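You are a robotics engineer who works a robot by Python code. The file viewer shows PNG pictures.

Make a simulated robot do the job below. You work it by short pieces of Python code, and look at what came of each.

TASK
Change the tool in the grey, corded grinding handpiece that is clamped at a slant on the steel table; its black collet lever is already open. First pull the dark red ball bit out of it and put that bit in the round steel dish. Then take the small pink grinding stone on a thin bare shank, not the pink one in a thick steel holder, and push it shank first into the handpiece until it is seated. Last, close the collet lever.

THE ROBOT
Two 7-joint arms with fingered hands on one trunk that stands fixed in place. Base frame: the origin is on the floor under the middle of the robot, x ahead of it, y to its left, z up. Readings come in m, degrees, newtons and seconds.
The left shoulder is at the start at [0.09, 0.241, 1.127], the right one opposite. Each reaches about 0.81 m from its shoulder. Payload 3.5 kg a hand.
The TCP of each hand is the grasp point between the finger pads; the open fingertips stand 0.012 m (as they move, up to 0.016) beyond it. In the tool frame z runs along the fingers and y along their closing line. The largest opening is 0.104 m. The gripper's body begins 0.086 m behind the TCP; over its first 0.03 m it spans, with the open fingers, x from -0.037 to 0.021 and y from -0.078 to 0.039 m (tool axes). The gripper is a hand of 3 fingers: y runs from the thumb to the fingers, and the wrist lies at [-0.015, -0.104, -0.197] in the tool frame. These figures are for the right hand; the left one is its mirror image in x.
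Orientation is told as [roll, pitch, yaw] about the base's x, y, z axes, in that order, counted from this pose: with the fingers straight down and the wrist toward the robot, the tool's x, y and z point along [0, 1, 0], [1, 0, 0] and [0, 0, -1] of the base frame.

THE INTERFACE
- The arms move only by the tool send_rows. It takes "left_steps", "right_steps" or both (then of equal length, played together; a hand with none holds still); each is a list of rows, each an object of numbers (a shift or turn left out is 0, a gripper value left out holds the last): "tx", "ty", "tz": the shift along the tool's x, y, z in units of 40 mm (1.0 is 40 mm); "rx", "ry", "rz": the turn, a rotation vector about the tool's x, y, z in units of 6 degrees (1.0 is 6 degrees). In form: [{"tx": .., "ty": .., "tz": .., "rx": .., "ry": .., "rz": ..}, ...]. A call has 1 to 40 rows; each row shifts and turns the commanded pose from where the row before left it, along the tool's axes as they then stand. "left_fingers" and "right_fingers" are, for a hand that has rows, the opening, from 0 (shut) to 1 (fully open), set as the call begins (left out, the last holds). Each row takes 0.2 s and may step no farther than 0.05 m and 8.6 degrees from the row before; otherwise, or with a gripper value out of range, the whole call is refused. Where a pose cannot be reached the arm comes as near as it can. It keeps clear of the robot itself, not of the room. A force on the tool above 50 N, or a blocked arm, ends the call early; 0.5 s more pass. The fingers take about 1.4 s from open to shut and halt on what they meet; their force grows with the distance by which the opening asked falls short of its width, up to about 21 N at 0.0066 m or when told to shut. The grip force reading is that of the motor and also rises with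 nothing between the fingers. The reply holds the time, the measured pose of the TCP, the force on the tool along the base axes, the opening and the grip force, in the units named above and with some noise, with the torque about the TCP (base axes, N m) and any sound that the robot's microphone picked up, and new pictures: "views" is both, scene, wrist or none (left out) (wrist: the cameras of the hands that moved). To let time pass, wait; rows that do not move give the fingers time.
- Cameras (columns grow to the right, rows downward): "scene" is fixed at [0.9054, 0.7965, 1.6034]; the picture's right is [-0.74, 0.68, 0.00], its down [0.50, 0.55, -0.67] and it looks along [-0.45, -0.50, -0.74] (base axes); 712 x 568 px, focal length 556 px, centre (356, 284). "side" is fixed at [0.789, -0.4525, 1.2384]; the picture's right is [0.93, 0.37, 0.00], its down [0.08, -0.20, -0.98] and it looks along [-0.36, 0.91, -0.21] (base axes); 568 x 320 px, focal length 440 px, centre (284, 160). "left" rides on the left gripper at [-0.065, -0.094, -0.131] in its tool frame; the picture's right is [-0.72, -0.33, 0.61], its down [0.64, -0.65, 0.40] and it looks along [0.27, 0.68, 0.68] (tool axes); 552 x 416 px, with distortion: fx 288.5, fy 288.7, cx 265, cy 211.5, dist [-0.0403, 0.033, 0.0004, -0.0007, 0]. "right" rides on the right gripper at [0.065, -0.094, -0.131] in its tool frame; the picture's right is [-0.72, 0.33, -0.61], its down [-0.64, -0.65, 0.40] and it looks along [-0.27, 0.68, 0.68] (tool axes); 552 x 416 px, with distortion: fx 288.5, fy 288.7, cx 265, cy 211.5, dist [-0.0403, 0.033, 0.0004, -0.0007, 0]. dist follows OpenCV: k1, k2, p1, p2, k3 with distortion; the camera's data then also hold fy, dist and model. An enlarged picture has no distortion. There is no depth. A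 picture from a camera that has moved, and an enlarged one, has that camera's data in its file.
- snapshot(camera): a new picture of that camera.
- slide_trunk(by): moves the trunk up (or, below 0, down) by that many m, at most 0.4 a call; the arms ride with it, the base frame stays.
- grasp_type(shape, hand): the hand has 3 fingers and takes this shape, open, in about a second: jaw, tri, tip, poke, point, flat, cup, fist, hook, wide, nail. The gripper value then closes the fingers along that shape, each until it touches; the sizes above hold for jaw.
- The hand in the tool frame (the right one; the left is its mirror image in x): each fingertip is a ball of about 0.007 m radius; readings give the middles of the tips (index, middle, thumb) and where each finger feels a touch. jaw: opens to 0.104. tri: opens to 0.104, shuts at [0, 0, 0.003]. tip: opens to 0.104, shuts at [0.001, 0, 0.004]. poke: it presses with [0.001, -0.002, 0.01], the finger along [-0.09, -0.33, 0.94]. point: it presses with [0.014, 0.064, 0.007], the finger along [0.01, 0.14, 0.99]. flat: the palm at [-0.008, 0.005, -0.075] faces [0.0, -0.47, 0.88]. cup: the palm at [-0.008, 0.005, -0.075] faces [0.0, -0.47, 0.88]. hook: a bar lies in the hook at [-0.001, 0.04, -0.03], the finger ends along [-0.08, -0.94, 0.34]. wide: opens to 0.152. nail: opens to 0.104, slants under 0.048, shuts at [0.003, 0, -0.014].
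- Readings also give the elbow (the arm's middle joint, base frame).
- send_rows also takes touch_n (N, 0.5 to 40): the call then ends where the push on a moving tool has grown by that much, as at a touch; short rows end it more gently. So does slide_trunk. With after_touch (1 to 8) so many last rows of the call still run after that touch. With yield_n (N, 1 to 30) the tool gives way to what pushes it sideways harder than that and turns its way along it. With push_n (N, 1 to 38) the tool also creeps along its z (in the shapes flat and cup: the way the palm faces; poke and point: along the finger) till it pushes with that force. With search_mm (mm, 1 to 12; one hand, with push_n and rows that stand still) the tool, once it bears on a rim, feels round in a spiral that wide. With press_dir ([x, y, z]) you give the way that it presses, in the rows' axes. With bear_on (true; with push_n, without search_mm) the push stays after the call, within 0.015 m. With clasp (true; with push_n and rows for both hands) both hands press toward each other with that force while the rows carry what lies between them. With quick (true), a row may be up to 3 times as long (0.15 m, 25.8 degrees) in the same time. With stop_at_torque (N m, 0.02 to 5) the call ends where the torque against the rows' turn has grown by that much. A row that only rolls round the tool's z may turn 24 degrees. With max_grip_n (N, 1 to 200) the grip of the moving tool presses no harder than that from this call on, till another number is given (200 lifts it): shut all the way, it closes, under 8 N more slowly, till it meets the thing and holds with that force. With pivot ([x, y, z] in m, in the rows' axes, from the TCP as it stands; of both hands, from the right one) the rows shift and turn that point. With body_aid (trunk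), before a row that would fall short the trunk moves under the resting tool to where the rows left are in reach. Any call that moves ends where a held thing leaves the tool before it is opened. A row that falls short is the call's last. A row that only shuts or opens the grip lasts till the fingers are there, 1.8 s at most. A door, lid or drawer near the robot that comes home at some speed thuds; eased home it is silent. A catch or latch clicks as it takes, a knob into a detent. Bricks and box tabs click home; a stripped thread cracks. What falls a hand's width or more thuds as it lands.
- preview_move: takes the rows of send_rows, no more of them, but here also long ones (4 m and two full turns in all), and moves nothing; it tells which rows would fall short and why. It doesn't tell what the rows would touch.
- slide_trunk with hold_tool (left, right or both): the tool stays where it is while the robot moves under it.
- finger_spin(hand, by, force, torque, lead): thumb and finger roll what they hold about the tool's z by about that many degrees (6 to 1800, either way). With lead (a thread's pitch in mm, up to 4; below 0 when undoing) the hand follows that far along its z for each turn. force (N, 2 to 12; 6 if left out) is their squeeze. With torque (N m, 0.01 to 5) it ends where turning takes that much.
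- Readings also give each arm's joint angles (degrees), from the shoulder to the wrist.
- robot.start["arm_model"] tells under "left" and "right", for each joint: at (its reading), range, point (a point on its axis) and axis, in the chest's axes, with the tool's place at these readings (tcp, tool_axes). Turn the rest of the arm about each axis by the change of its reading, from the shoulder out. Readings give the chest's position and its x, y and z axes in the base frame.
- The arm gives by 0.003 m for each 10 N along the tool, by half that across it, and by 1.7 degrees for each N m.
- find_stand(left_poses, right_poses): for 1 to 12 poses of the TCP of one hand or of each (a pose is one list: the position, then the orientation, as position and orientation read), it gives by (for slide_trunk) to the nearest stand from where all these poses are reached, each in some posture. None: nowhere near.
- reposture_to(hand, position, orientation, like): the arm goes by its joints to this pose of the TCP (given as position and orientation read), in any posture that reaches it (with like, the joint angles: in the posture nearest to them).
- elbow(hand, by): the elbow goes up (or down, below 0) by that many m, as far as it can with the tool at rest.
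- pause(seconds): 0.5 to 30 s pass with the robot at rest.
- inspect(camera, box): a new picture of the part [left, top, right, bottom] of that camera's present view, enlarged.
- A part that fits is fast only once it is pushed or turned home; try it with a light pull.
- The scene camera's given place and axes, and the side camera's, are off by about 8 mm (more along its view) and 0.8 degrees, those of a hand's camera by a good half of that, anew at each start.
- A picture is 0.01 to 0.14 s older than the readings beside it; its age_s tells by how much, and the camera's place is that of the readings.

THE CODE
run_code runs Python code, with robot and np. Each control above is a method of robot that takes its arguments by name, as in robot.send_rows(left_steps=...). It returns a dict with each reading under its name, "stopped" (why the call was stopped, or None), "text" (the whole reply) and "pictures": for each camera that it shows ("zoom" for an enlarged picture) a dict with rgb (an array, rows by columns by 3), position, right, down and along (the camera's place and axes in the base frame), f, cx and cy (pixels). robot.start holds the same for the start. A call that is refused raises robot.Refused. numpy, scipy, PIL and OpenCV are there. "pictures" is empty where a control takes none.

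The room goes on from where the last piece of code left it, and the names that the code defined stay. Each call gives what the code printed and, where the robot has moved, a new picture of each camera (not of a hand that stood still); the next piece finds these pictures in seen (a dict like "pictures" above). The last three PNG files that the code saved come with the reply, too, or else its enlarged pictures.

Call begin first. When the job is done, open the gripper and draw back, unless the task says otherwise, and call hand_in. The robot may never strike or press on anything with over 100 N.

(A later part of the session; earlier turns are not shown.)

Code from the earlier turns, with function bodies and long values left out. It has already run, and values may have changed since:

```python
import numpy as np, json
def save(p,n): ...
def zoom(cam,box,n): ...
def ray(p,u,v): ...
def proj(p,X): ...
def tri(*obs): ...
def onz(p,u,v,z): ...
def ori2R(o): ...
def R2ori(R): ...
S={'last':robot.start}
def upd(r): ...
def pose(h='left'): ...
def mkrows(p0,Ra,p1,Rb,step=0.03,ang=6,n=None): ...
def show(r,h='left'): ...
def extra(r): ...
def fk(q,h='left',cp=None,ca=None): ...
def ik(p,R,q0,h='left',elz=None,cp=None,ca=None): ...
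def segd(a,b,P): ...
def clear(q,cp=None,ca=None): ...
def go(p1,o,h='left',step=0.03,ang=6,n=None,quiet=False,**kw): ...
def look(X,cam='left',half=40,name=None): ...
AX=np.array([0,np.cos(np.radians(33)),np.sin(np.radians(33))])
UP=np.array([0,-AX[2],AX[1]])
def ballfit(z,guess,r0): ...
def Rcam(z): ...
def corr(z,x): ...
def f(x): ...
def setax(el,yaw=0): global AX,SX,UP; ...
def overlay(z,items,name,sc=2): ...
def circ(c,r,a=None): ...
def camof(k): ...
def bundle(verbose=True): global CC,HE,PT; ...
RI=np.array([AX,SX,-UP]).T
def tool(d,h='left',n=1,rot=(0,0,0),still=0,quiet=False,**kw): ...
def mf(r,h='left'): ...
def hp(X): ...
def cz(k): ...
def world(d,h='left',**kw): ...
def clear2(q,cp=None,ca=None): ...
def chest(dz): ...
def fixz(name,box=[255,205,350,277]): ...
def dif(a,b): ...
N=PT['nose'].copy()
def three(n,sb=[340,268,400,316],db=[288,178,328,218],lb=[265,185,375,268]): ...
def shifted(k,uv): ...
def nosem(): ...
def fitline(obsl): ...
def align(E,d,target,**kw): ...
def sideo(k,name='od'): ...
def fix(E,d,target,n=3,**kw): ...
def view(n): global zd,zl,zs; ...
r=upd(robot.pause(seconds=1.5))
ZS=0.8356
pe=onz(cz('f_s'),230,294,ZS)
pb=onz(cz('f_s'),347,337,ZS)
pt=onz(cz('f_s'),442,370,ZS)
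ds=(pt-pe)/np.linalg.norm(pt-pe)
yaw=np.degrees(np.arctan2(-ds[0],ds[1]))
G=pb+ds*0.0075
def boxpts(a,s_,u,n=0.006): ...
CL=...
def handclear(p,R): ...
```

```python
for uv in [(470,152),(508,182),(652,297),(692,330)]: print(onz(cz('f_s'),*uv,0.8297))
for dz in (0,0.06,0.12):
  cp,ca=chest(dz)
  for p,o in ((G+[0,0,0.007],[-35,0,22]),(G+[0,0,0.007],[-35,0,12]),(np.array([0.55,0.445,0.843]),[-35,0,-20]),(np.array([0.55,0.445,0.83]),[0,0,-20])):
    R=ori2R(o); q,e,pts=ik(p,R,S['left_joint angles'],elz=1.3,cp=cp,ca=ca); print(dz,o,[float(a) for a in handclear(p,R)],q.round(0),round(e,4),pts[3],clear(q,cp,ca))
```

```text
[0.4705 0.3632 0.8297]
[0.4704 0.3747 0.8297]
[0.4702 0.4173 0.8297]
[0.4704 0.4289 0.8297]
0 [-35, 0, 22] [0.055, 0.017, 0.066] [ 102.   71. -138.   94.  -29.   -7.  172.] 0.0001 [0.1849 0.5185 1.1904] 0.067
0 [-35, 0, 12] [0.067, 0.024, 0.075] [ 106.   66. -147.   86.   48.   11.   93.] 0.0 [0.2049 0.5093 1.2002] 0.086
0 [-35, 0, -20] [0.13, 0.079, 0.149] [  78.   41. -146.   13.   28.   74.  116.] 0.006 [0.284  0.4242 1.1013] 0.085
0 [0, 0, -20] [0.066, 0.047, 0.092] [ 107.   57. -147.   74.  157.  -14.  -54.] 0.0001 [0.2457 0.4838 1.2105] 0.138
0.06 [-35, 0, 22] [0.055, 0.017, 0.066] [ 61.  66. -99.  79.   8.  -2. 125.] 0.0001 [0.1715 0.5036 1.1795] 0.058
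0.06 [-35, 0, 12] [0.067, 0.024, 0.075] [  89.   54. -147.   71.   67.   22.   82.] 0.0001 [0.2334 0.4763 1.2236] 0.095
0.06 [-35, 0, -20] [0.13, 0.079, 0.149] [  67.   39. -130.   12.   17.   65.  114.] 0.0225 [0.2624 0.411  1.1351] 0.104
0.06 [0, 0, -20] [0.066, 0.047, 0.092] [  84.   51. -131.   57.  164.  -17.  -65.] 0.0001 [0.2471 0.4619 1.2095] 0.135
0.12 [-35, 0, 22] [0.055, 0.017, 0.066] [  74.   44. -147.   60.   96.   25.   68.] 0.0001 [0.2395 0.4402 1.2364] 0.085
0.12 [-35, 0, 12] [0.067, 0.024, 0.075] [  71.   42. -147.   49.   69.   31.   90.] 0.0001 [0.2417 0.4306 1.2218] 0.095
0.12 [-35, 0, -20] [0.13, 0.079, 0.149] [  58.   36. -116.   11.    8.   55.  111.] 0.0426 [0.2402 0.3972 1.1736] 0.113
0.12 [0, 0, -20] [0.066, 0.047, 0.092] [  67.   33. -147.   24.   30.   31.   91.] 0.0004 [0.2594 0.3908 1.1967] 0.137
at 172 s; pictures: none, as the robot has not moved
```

```python
go([0.53,0.46,1.04],[0,0,5])
tool([0,0,0],left_fingers=0.24,still=3,quiet=True)
r=upd(robot.slide_trunk(by=0.05,hold_tool='left')); show(r); print(S['chest position'])
OT=[-33,0,16]; RT=ori2R(OT); pre=G+[0,0,0.007]-RT[:,2]*0.075
q0=np.array(S['left_joint angles']); print(q0,pre)
qg,e,pts=ik(G+[0,0,0.007],RT,[89,54,-140,71,67,22,82],elz=1.22); print('grasp',qg.round(0),e,pts[3],clear(qg),handclear(G+[0,0,0.007],RT))
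q,e,pts=ik(pre,RT,qg,elz=1.25); print(q.round(0),e,pts[3])
for a in np.linspace(0,1,9):
    qq=q0+(q-q0)*a; t,R,pts=fk(qq); print(t,R2ori(R).round(0),pts[3],clear(qq),[float(v) for v in handclear(t,R)])
```

```text
t 173.4 stop: None | position=[0.5298, 0.4607, 1.0416] orientation=[0.1, 0.3, 5.0] wrist_force=[0.1, 0.6, 0.4] ft_torque=[-0.01, 0.01, -0.02] opening=0.0 grip_force=10.2
   elbow [0.1568, 0.5289, 1.2357] q [122.6, 77.3, -114.1, 97.4, 78.5, -57.1, 28.8] clr 0.182
t 176.7 stop: None | position=[0.5298, 0.4607, 1.0395] orientation=[0.5, 0.3, 5.0] wrist_force=[0.7, 0.2, -0.4] ft_torque=[0.02, -0.03, 0.01] opening=0.0238 grip_force=0.1
[0.0331, -0.0001, 1.2565]
[ 117.    74.4 -120.    94.7   76.   -48.    31.9] [0.512  0.4298 0.9055]
grasp [  90.   60. -139.   79.   80.   11.   63.] 3.5216796443759432e-06 [0.2163 0.493  1.2188] 0.087 (np.float64(0.058), np.float64(0.019), np.float64(0.069))
[ 107.   69. -147.   85.   27.    9.  114.] 1.5370676799064448e-05 [0.1758 0.5173 1.2556]
[0.5303 0.46   1.04  ] [0. 0. 5.] [0.156  0.5242 1.2805] 0.223 [0.204, 0.1, 0.21]
[0.5455 0.4686 1.0243] [-2. -4. 10.] [0.1591 0.5233 1.2776] 0.216 [0.186, 0.087, 0.197]
[0.5569 0.4737 1.0094] [-5. -7. 14.] [0.162  0.5224 1.2747] 0.208 [0.171, 0.076, 0.185]
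[0.5642 0.4746 0.9946] [ -9. -10.  17.] [0.1647 0.5215 1.2716] 0.196 [0.159, 0.066, 0.173]
[0.5664 0.4713 0.9792] [-14. -11.  18.] [0.1673 0.5206 1.2685] 0.18 [0.148, 0.055, 0.161]
[0.563  0.4641 0.9626] [-19. -11.  19.] [0.1697 0.5198 1.2654] 0.164 [0.137, 0.045, 0.148]
[0.5531 0.454  0.9447] [-24.  -9.  19.] [0.1719 0.519  1.2622] 0.147 [0.13, 0.037, 0.137]
[0.5362 0.4421 0.9255] [-29.  -5.  18.] [0.1739 0.5181 1.2589] 0.132 [0.128, 0.028, 0.127]
[0.512  0.4298 0.9055] [-33.  -0.  16.] [0.1758 0.5173 1.2556] 0.116 [0.127, 0.021, 0.122]
at 177 s; pictures: scene, right, left, side
```

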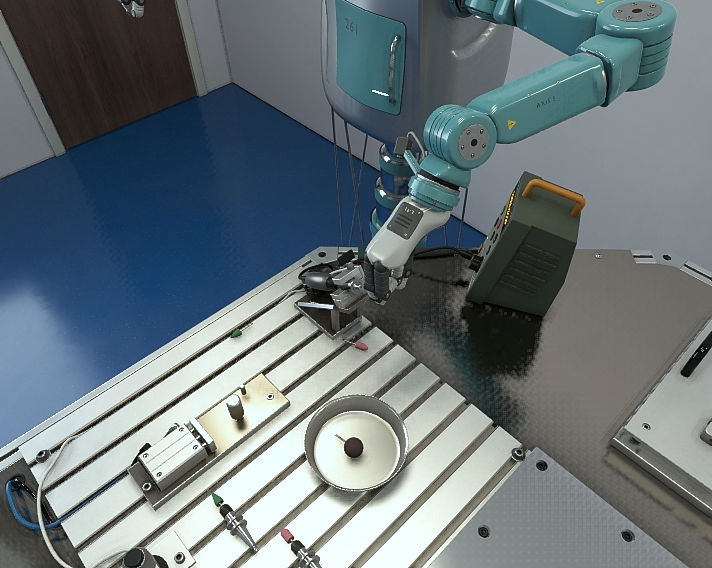

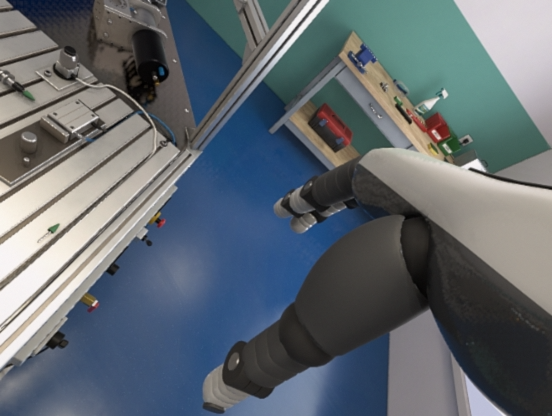

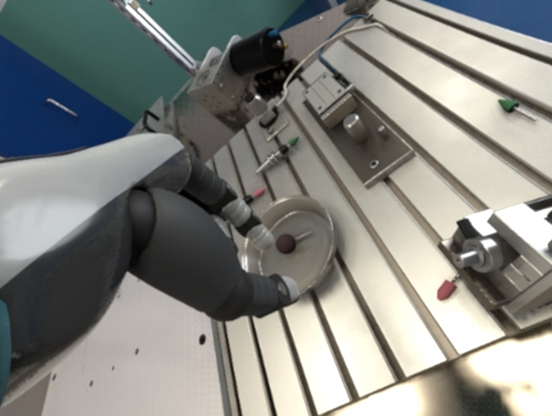

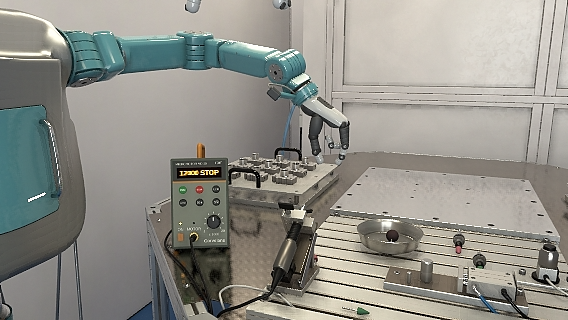

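```python
OT=[-35,0,15]; RT=ori2R(OT); pre=G+[0,0.015,0.007]-RT[:,2]*0.06
q,e,pts=ik(pre,RT,[95,60,-140,80,60,18,85],elz=1.24); print(q.round(0),e,pts[3],clear(q),handclear(pre,RT))
r=upd(robot.reposture_to(hand='left',position=pre.tolist(),orientation=OT,like=q.tolist())); show(r); print(S['left_elbow'],S['left_joint angles'],clear(S['left_joint angles']))
upd(robot.pause(seconds=0.6)); look(pb,name='f0',half=40)
```

```text
[ 102.   67. -146.   78.   36.   16.  106.] 5.239843114101868e-06 [0.1875 0.5117 1.2457] 0.112 (np.float64(0.127), np.float64(0.034), np.float64(0.129))
t 178.8 stop: None | position=[0.5133, 0.4397, 0.8915] orientation=[-35.1, 0.0, 14.9] wrist_force=[0.7, 0.4, -0.5] ft_torque=[-0.04, -0.01, 0.02] opening=0.0238 grip_force=0.0
[0.182, 0.514, 1.2389] [96.3, 68.3, -138.7, 77.0, 26.6, 15.5, 113.4] 0.109
at 179 s; pictures: scene, left, side, f0.png
```

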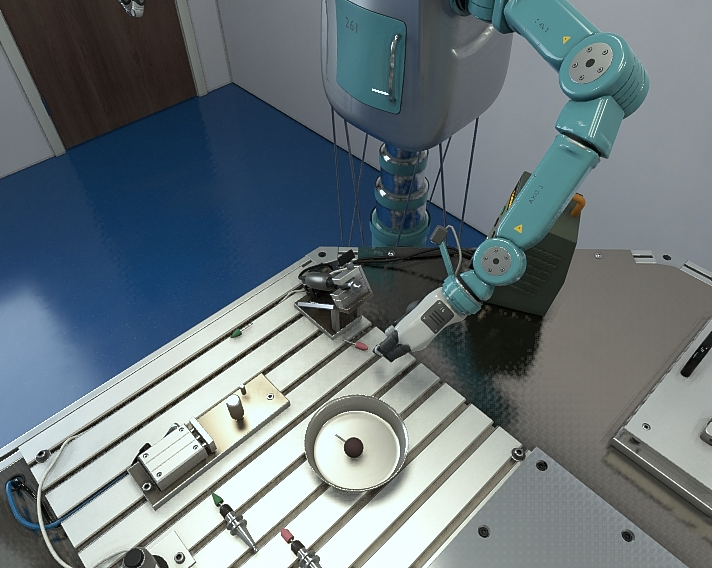

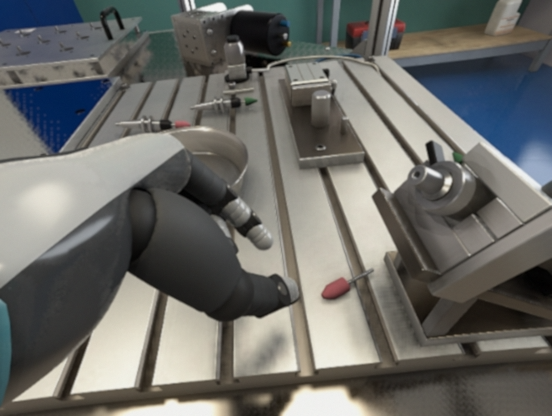

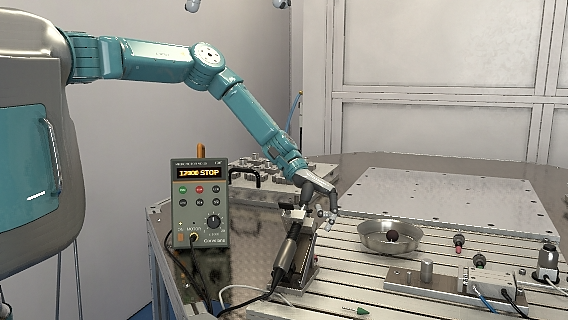

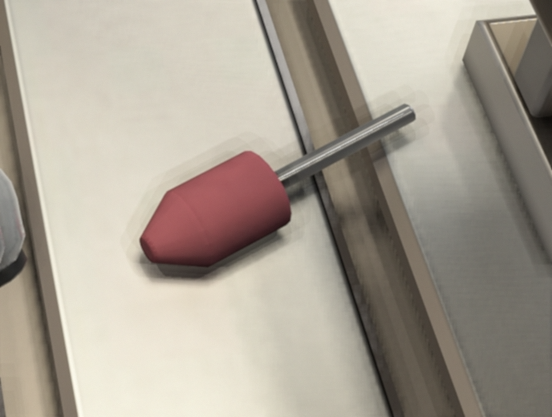

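```python
z=cz('f0'); pe2=onz(z,411,112,ZS); pt2=onz(z,147,249,ZS); print(pe2,pt2,np.linalg.norm(pe2-pt2))
print(tri((z,411,112),(cz('f_s'),230,294)),tri((z,147,249),(cz('f_s'),442,370)))
ds=(pt2-pe2)/np.linalg.norm(pt2-pe2); G=(pt2-ds*0.0142+G)/2; print(G,np.degrees(np.arctan2(-ds[0],ds[1])))
OT=[-35,0,18]; RT=ori2R(OT); T0=G-RT[:,2]*0.0035
r=go(T0+[0,0,0.012]-RT[:,2]*0.02,OT,step=0.008,touch_n=4); extra(r)
r=go(T0+[0,0,0.010],OT,step=0.004,touch_n=4); extra(r)
upd(robot.pause(seconds=0.5)); look(pb,name='f1',half=45); zoom('scene',[325,305,410,372],'f_s1')
```

```text
[0.5348 0.3577 0.8356] [0.5168 0.4025 0.8356] 0.04831099827677864
(array([0.5354, 0.3576, 0.8344]), array([0.0004, 0.0004])) (array([0.5173, 0.4024, 0.8345]), array([0.0002, 0.0002]))
[0.5227 0.3899 0.8356] 21.93526642679105
t 181.6 stop: None | position=[0.5182, 0.4008, 0.8668] orientation=[-34.9, 0.0, 18.0] wrist_force=[-0.8, 0.1, 0.3] ft_torque=[0.04, -0.04, 0.01] opening=0.0238 grip_force=0.0
   elbow [0.1753, 0.514, 1.2101] q [80.6, 68.7, -119.5, 82.1, 32.8, 4.1, 103.7] clr 0.082
   > left joints allow a turn about the tool's z of: [60.0, -130.0]
t 183.3 stop: None | position=[0.523, 0.3922, 0.8494] orientation=[-35.1, 0.0, 18.0] wrist_force=[-0.9, -0.5, 0.1] ft_torque=[0.0, -0.02, 0.03] opening=0.0238 grip_force=0.0
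   elbow [0.1804, 0.5027, 1.1897] q [72.8, 66.4, -111.7, 79.3, 33.7, 3.5, 101.1] clr 0.072
   > left joints allow a turn about the tool's z of: [60.0, -120.0]
f_s1 {'position': array([0.9054, 0.7965, 1.6034]), 'right': array([-0.7366,  0.6763,  0.    ]), 'down': array([ 0.5007,  0.5454, -0.6722]), 'along': array([-0.4546, -0.4952, -0.7403]), 'f': 4659.4, 'cx': 259.7, 'cy': -172.5, 'age_s': 0.128, 'rgb': (568, 712, 3)}
at 184 s; pictures: scene, left, side, f1.png, f_s1.png
```

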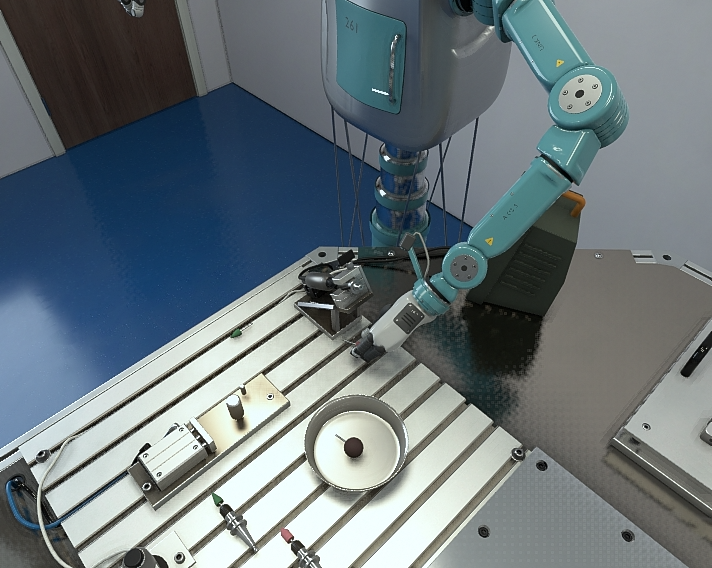

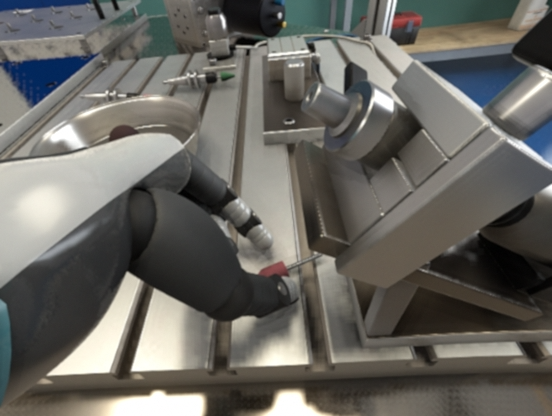

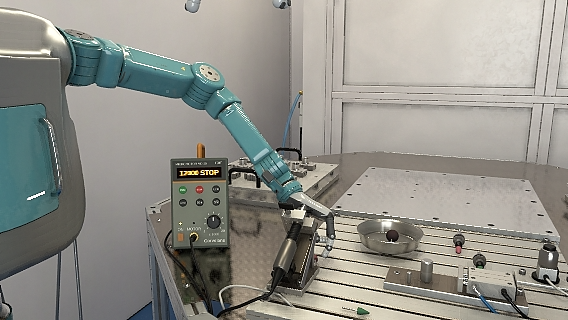

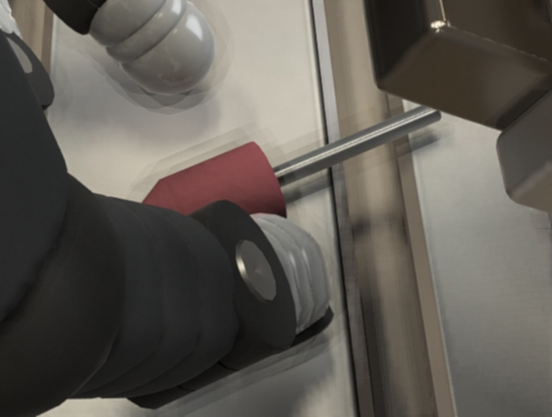

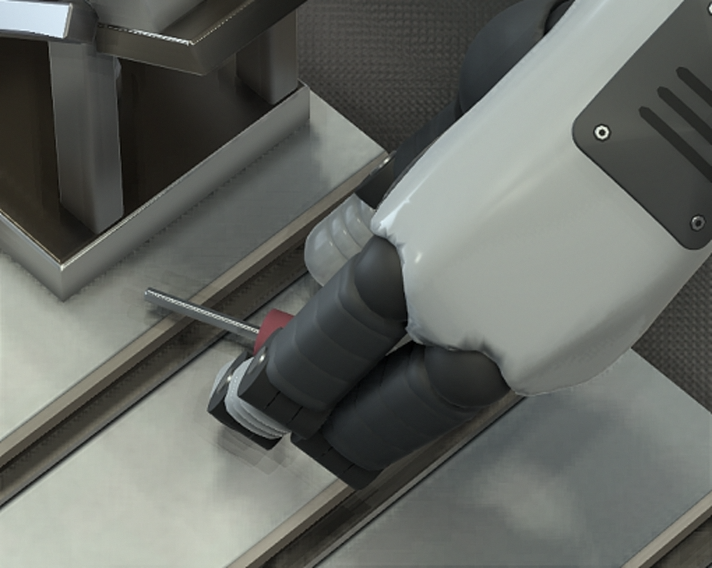

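```python
for i in range(10):
    r=world([0,0,-0.0012],still=3,quiet=True); print(S['left_position'],r['left_mean force'],r.get('left_touch'),clear(S['left_joint angles']))
    if np.linalg.norm(r['left_mean force'])>0.9: break
print(S['left_fingertips'])
look(pb,name='f2',half=45); zoom('scene',[325,305,410,372],'f_s1'); zoom('side',[190,90,350,270],'f_d1')
```

```text
[0.5222, 0.392, 0.8482] [0.09, -0.2, 0.23] None 0.07
[0.5236, 0.3934, 0.8464] [-0.19, -0.03, -0.16] None 0.07
[0.5219, 0.3925, 0.8453] [0.06, -0.3, 0.35] None 0.069
[0.5223, 0.3921, 0.8432] [-0.24, -0.13, -0.28] None 0.068
[0.5229, 0.3926, 0.8432] [-0.2, 0.22, 0.19] None 0.068
[0.5218, 0.3932, 0.8408] [0.05, 0.71, 1.28] [[0.0048, 0.0197, 0.0112], None, [0.0052, -0.0228, 0.0115]] 0.067
[[-0.0003, 0.0191, 0.0048], [0.0088, -0.0045, -0.048], [-0.0003, -0.0214, 0.002]]
f_s1 {'position': array([0.9054, 0.7965, 1.6034]), 'right': array([-0.7366,  0.6763,  0.    ]), 'down': array([ 0.5007,  0.5454, -0.6722]), 'along': array([-0.4546, -0.4952, -0.7403]), 'f': 4659.4, 'cx': 259.7, 'cy': -172.5, 'age_s': 0.086, 'rgb': (568, 712, 3)}
f_d1 {'position': array([ 0.789 , -0.4525,  1.2384]), 'right': array([0.9296, 0.3686, 0.    ]), 'down': array([ 0.0783, -0.1974, -0.9772]), 'along': array([-0.3602,  0.9084, -0.2123]), 'f': 781.5, 'cx': 308.9, 'cy': 124.4, 'age_s': 0.118, 'rgb': (320, 568, 3)}
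at 189 s; pictures: scene, left, side, f2.png, f_s1.png, f_d1.png
```

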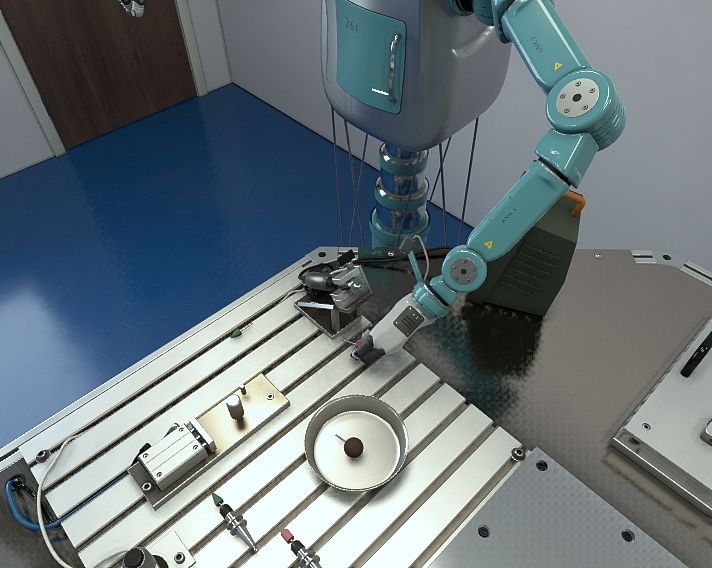

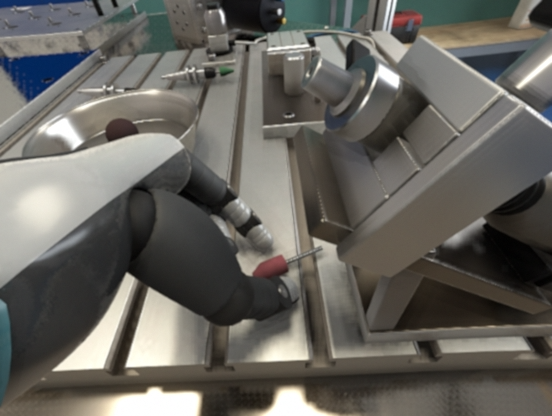

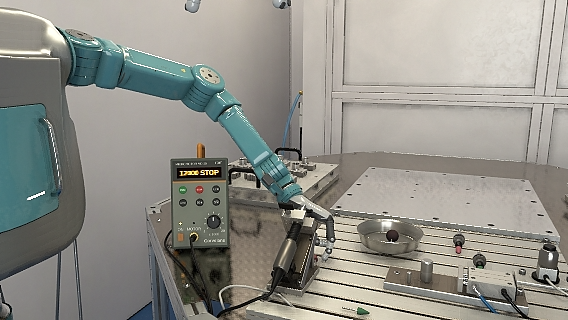

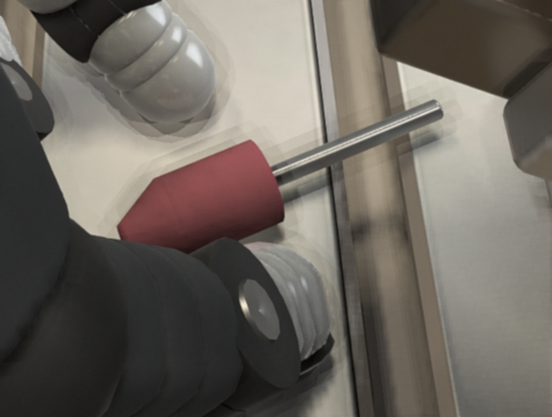

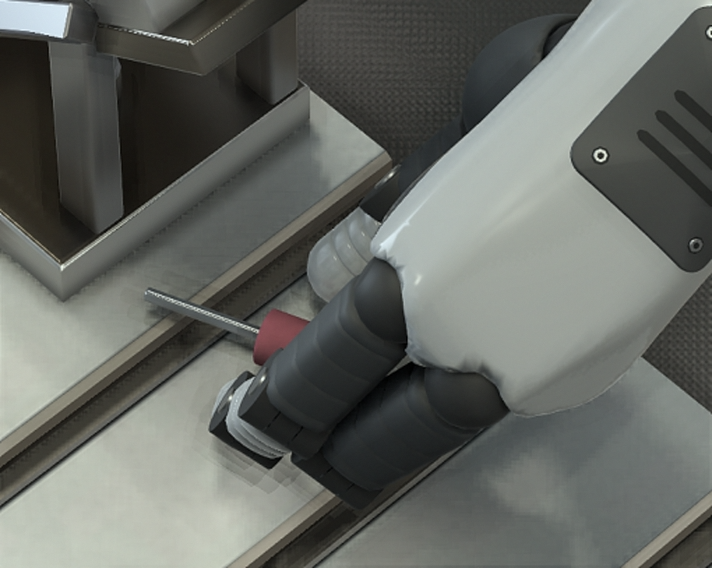

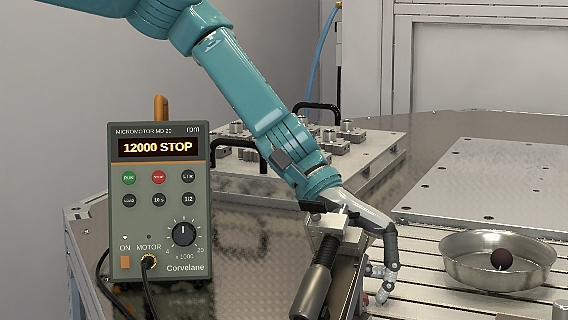

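```python
r=tool([0,0,0],left_fingers=0.0,max_grip_n=4,still=8); print(r['left_mean force'],S['left_fingertips'])
r=world([0,0,0.005],n=3,still=3); print(r['left_mean force'],S['left_fingertips'])
look(pb,name='f3',half=45); zoom('scene',[325,305,410,372],'f_s1')
```

```text
t 190.3 stop: stopped in row 1 (left hand): the held thing left the tool; the commanded pose is now the measured one | position=[0.5218, 0.3932, 0.8409] orientation=[-35.1, 0.1, 18.0] wrist_force=[1.4, 1.2, 0.5] ft_torque=[-0.02, 0.01, 0.0] opening=0.0182 grip_force=3.8
   > left_touch: [-, -, [0.0049, -0.0167, 0.0109]]
   > left joints allow a turn about the tool's z of: [60.0, -120.0]
   > stopped in row 1 (left hand): the held thing left the tool; the commanded pose is now the measured one
[-0.7, 0.15, 0.96] [[0.0, 0.0126, 0.0034], [0.0083, -0.004, -0.0526], [0.0003, -0.0148, 0.0029]]
t 192.0 stop: None | position=[0.5221, 0.3931, 0.8472] orientation=[-35.1, 0.0, 18.0] wrist_force=[0.4, 0.6, 0.2] ft_torque=[0.01, -0.03, 0.02] opening=0.0027 grip_force=2.8
   > left_touch: [[0.0021, 0.0042, 0.0076], -, [0.0024, -0.0037, 0.007]]
   > left joints allow a turn about the tool's z of: [60.0, -120.0]
[0.13, -0.24, 0.31] [[-0.0005, 0.0081, 0.0046], [0.0092, -0.0041, -0.0469], [-0.0006, -0.0101, 0.0034]]
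f_s1 {'position': array([0.9054, 0.7965, 1.6034]), 'right': array([-0.7366,  0.6763,  0.    ]), 'down': array([ 0.5007,  0.5454, -0.6722]), 'along': array([-0.4546, -0.4952, -0.7403]), 'f': 4659.4, 'cx': 259.7, 'cy': -172.5, 'age_s': 0.065, 'rgb': (568, 712, 3)}
at 192 s; pictures: scene, left, side, f3.png, f_s1.png
```

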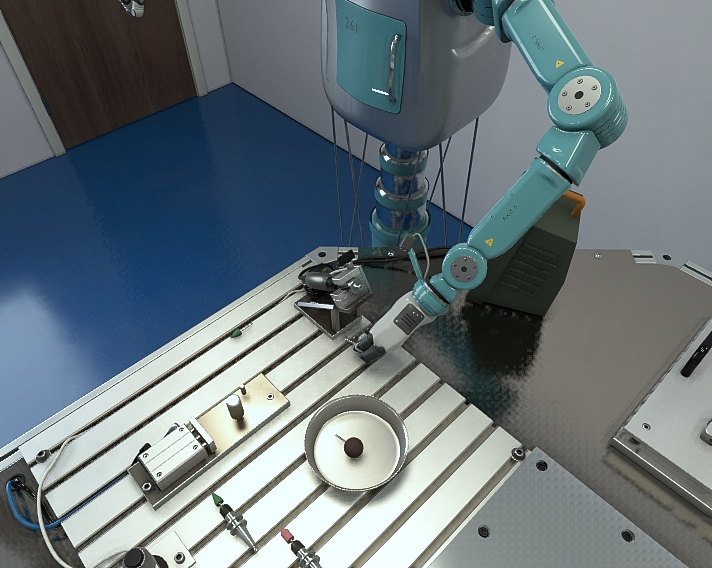

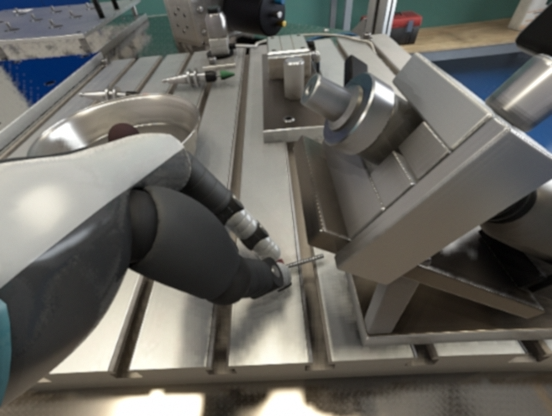

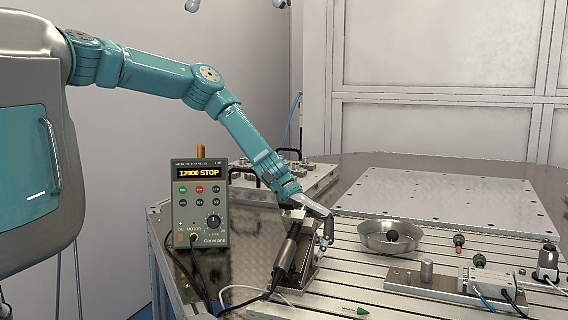

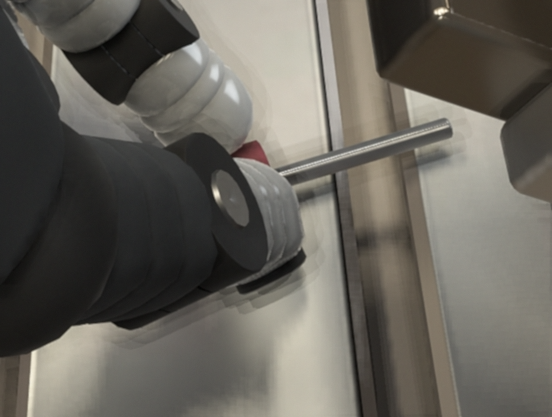

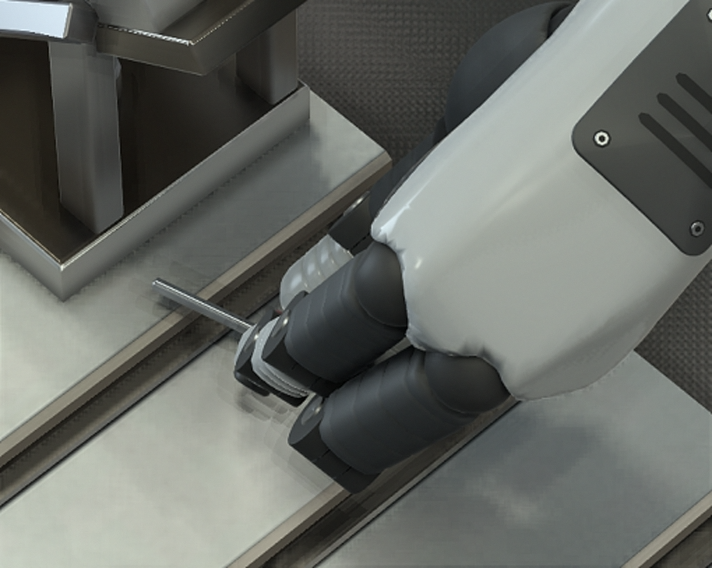

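```python
r=world([0,0,-0.0015],still=2)
r=tool([0,0,0],left_fingers=0.2,still=4)
upd(robot.pause(seconds=0.5)); look(pb,name='f4',half=45); zoom('scene',[325,305,410,372],'f_s1')
```

```text
t 193.1 stop: None | position=[0.5225, 0.3931, 0.8475] orientation=[-35.2, 0.0, 18.0] wrist_force=[-0.8, -0.6, 3.6] ft_torque=[-0.02, 0.02, 0.01] opening=0.0014 grip_force=3.9
   > left_touch: [[0.0014, 0.0028, 0.005], -, [0.0013, -0.0029, 0.0061]]
   > left joints allow a turn about the tool's z of: [50.0, -120.0]
t 195.1 stop: None | position=[0.5232, 0.3922, 0.8453] orientation=[-35.0, 0.0, 18.0] wrist_force=[-0.4, 0.5, 0.3] ft_torque=[-0.01, 0.0, 0.01] opening=0.0209 grip_force=0.1
   > left joints allow a turn about the tool's z of: [50.0, -120.0]
f_s1 {'position': array([0.9054, 0.7965, 1.6034]), 'right': array([-0.7366,  0.6763,  0.    ]), 'down': array([ 0.5007,  0.5454, -0.6722]), 'along': array([-0.4546, -0.4952, -0.7403]), 'f': 4659.4, 'cx': 259.7, 'cy': -172.5, 'age_s': 0.089, 'rgb': (568, 712, 3)}
at 196 s; pictures: scene, left, side, f4.png, f_s1.png
```

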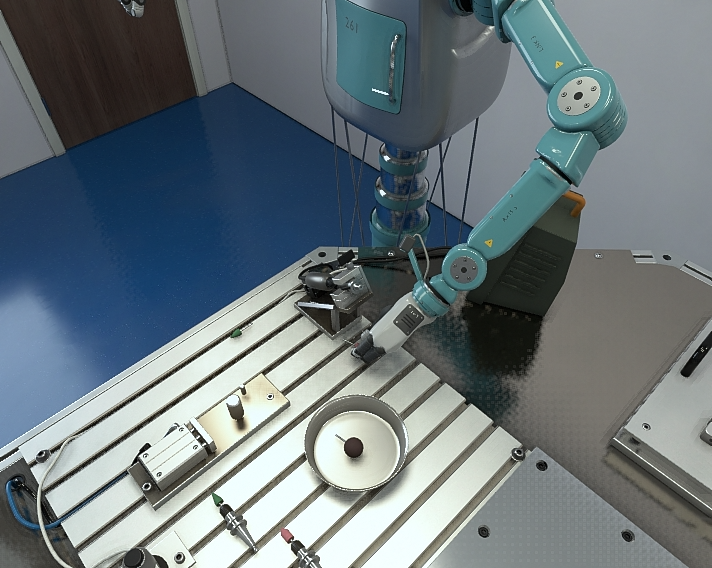

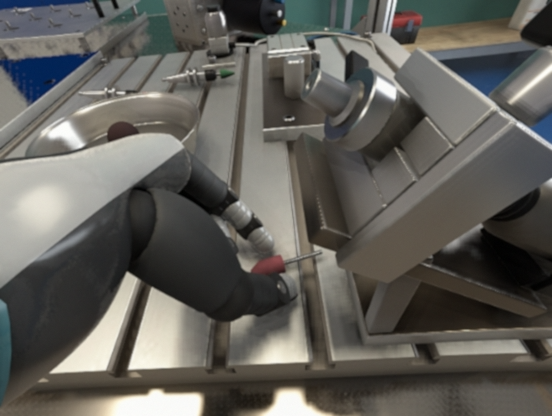

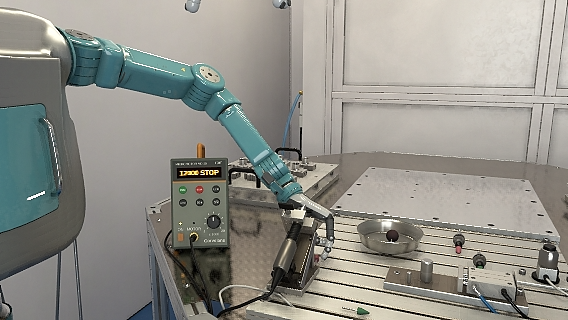

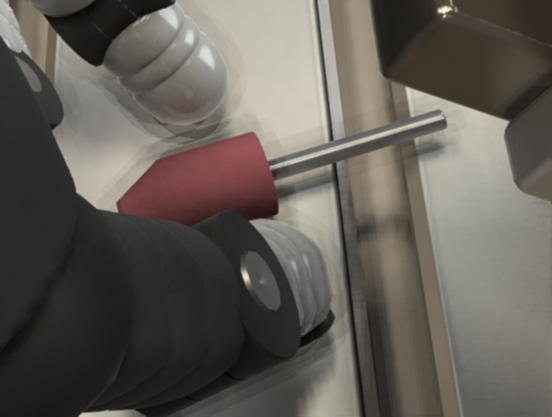

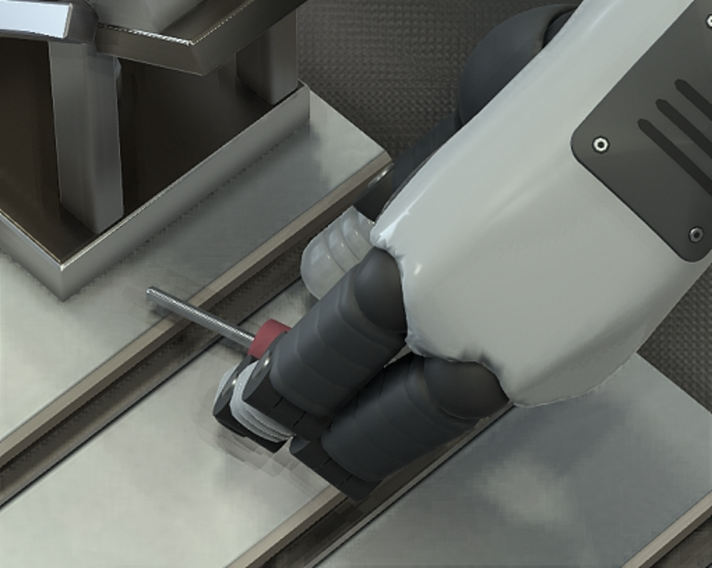

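```python
z=cz('f4'); pe2=onz(z,442,120,ZS); pt2=onz(z,122,208,ZS); ds=(pt2-pe2)/np.linalg.norm(pt2-pe2); G=pe2+ds*0.034; print(G,np.degrees(np.arctan2(-ds[0],ds[1])))
p,R=pose(); print(R.T@(G-p))
tool([0,0.002,0],still=1,quiet=True)
for i in range(8):
    r=world([0,0,-0.0009],still=3,quiet=True); print(S['left_position'],r['left_mean force'],r.get('left_touch'))
    if np.linalg.norm(r['left_mean force'])>0.7: break
r=world([0,0,0.0004],still=2,quiet=True)
r=tool([0,0,0],left_fingers=0.0,max_grip_n=4,still=8); print(r['left_mean force'],S['left_fingertips'])
r=upd(robot.pause(seconds=1.5)); show(r); print(S['left_fingertips'],r.get('left_touch'))
look(pb,name='f5',half=45); zoom('scene',[325,305,410,372],'f_s1')
```

```text
[0.5259 0.391  0.8356] 14.01297731301486
[0.0038 0.0021 0.0091]
[0.5245, 0.3928, 0.8462] [0.42, 0.0, 0.64] None
t 200.3 stop: None | position=[0.5245, 0.3927, 0.8465] orientation=[-35.0, 0.0, 18.0] wrist_force=[0.5, -0.2, 1.2] ft_torque=[0.01, -0.03, 0.02] opening=0.0015 grip_force=3.9
   > left_touch: [[0.0012, 0.0032, 0.0055], -, [0.0023, -0.0059, 0.0057]]
   > left joints allow a turn about the tool's z of: [50.0, -120.0]
[0.15, -0.21, 1.04] [[-0.0014, 0.0072, 0.0034], [0.0093, -0.0041, -0.0539], [-0.0003, -0.0114, 0.0031]]
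t 201.8 stop: None | position=[0.5245, 0.3927, 0.8465] orientation=[-35.0, 0.0, 18.0] wrist_force=[0.6, -0.7, 1.3] ft_torque=[-0.01, 0.02, 0.0] opening=0.0015 grip_force=3.4
[[-0.0014, 0.0072, 0.0034], [0.0093, -0.0041, -0.0539], [-0.0003, -0.0114, 0.0031]] [[0.0007, 0.0022, 0.006], None, [0.0012, -0.0065, 0.0058]]
f_s1 {'position': array([0.9054, 0.7965, 1.6034]), 'right': array([-0.7366,  0.6763,  0.    ]), 'down': array([ 0.5007,  0.5454, -0.6722]), 'along': array([-0.4546, -0.4952, -0.7403]), 'f': 4659.4, 'cx': 259.7, 'cy': -172.5, 'age_s': 0.082, 'rgb': (568, 712, 3)}
at 202 s; pictures: scene, left, side, f5.png, f_s1.png
```

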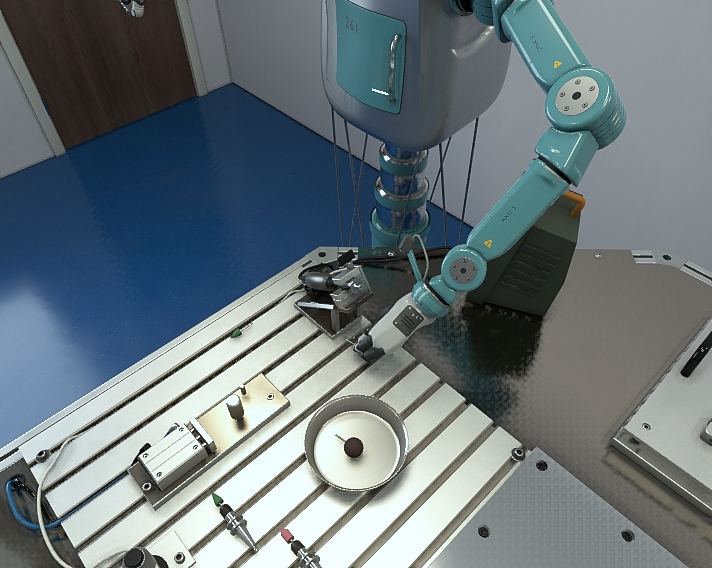

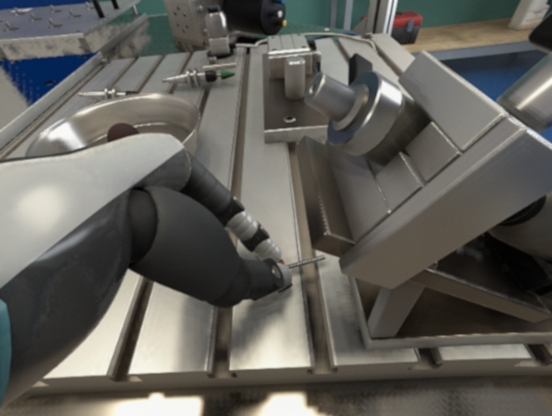

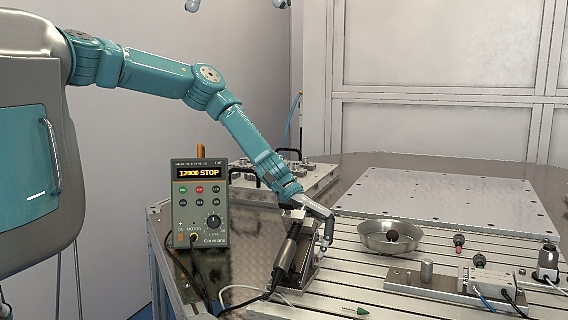

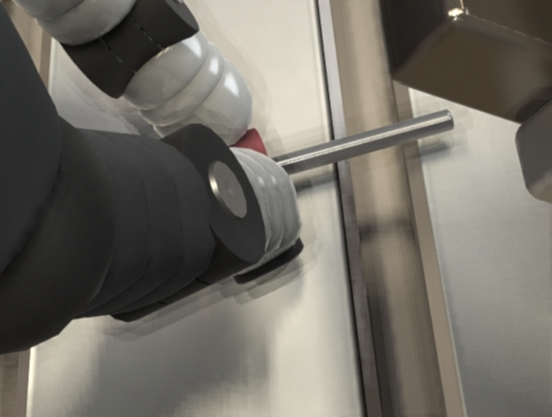

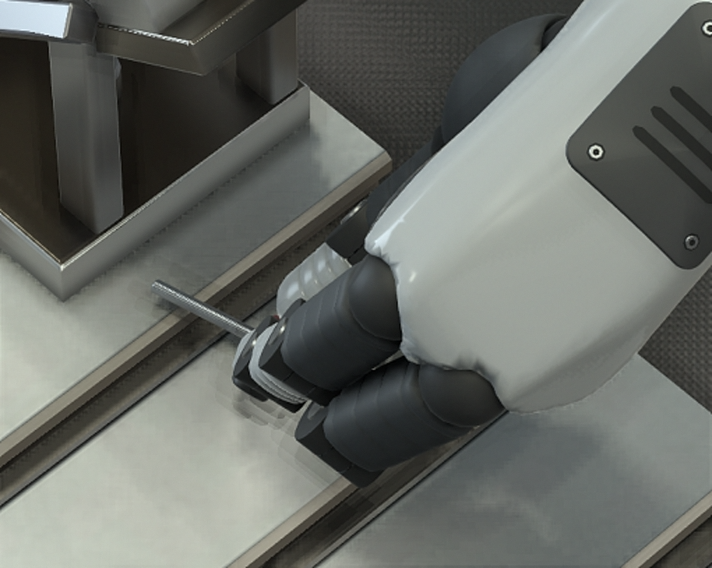

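```python
r=tool([0,0,0],left_fingers=0.21,still=4)
tool([0,-0.001,0],still=1,quiet=True)
for i in range(10):
    r=world([0,0,-0.001],still=3,quiet=True); print(S['left_position'],r['left_mean force'],r.get('left_touch'))
    if r.get('left_touch') and r['left_mean force'][2]>0.6: break
look(pb,name='f6',half=45)
```

```text
t 203.8 stop: None | position=[0.5245, 0.3927, 0.8462] orientation=[-35.0, 0.0, 18.0] wrist_force=[-0.2, -0.4, 0.5] ft_torque=[0.0, -0.04, -0.04] opening=0.0201 grip_force=0.0
   > left joints allow a turn about the tool's z of: [50.0, -120.0]
[0.5238, 0.3924, 0.8455] [0.1, -0.02, 0.09] None
[0.5244, 0.3938, 0.8438] [-0.05, 0.24, -0.13] None
[0.5237, 0.3926, 0.8418] [-0.2, 0.0, 1.12] [[0.0053, 0.0189, 0.0099], None, [0.0054, -0.02, 0.0112]]
at 207 s; pictures: scene, left, side, f6.png
```

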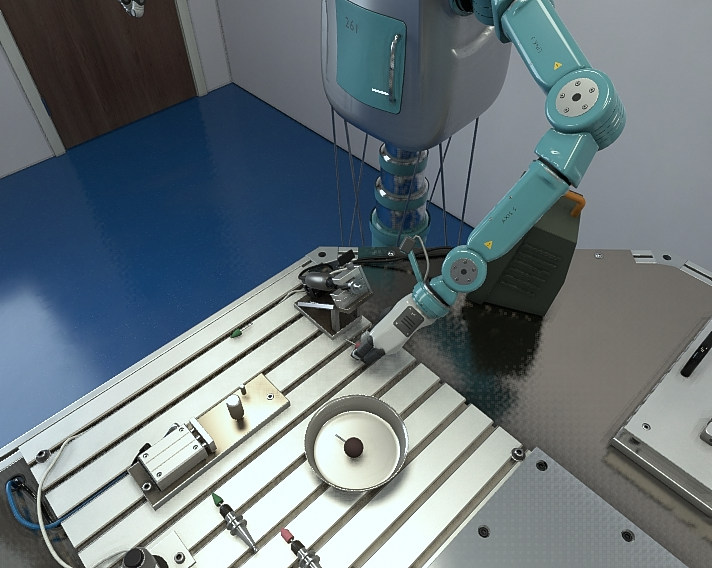

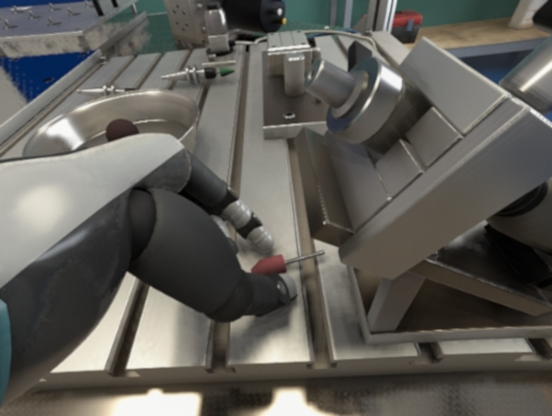

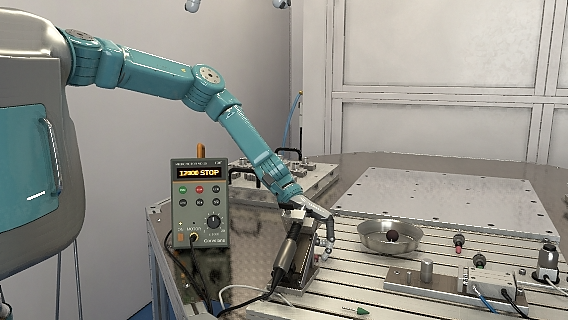

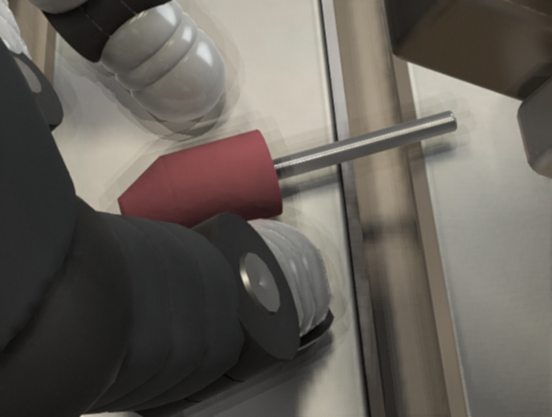

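```python
r=tool([0,0,0],left_fingers=0.0,max_grip_n=4,still=8); print(r['left_mean force'],S['left_fingertips'])
r=upd(robot.pause(seconds=1.5)); show(r); print(S['left_fingertips'],r.get('left_touch'))
look(pb,name='f7',half=45); zoom('scene',[325,305,410,372],'f_s1')
```

```text
t 209.1 stop: None | position=[0.5238, 0.3927, 0.8418] orientation=[-34.9, 0.2, 18.0] wrist_force=[-0.6, 0.1, 0.4] ft_torque=[0.02, 0.04, 0.02] opening=0.0065 grip_force=3.1
   > left_touch: [[0.0, 0.0044, 0.0047], -, [0.0016, -0.009, 0.0061]]
   > left joints allow a turn about the tool's z of: [50.0, -120.0]
[-0.24, 0.16, 0.95] [[-0.0012, 0.0088, 0.0043], [0.0081, -0.0033, -0.0529], [-0.0002, -0.0119, 0.0029]]
t 210.6 stop: None | position=[0.5238, 0.3927, 0.8418] orientation=[-34.9, 0.2, 18.0] wrist_force=[-0.5, 0.5, 1.3] ft_torque=[0.03, 0.0, -0.01] opening=0.0065 grip_force=3.1
[[-0.0012, 0.0088, 0.0043], [0.0081, -0.0033, -0.0529], [-0.0002, -0.0119, 0.0029]] [[0.0006, 0.0044, 0.0051], None, [0.0015, -0.0076, 0.0063]]
f_s1 {'position': array([0.9054, 0.7965, 1.6034]), 'right': array([-0.7366,  0.6763,  0.    ]), 'down': array([ 0.5007,  0.5454, -0.6722]), 'along': array([-0.4546, -0.4952, -0.7403]), 'f': 4659.4, 'cx': 259.7, 'cy': -172.5, 'age_s': 0.114, 'rgb': (568, 712, 3)}
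at 211 s; pictures: scene, left, side, f7.png, f_s1.png
```

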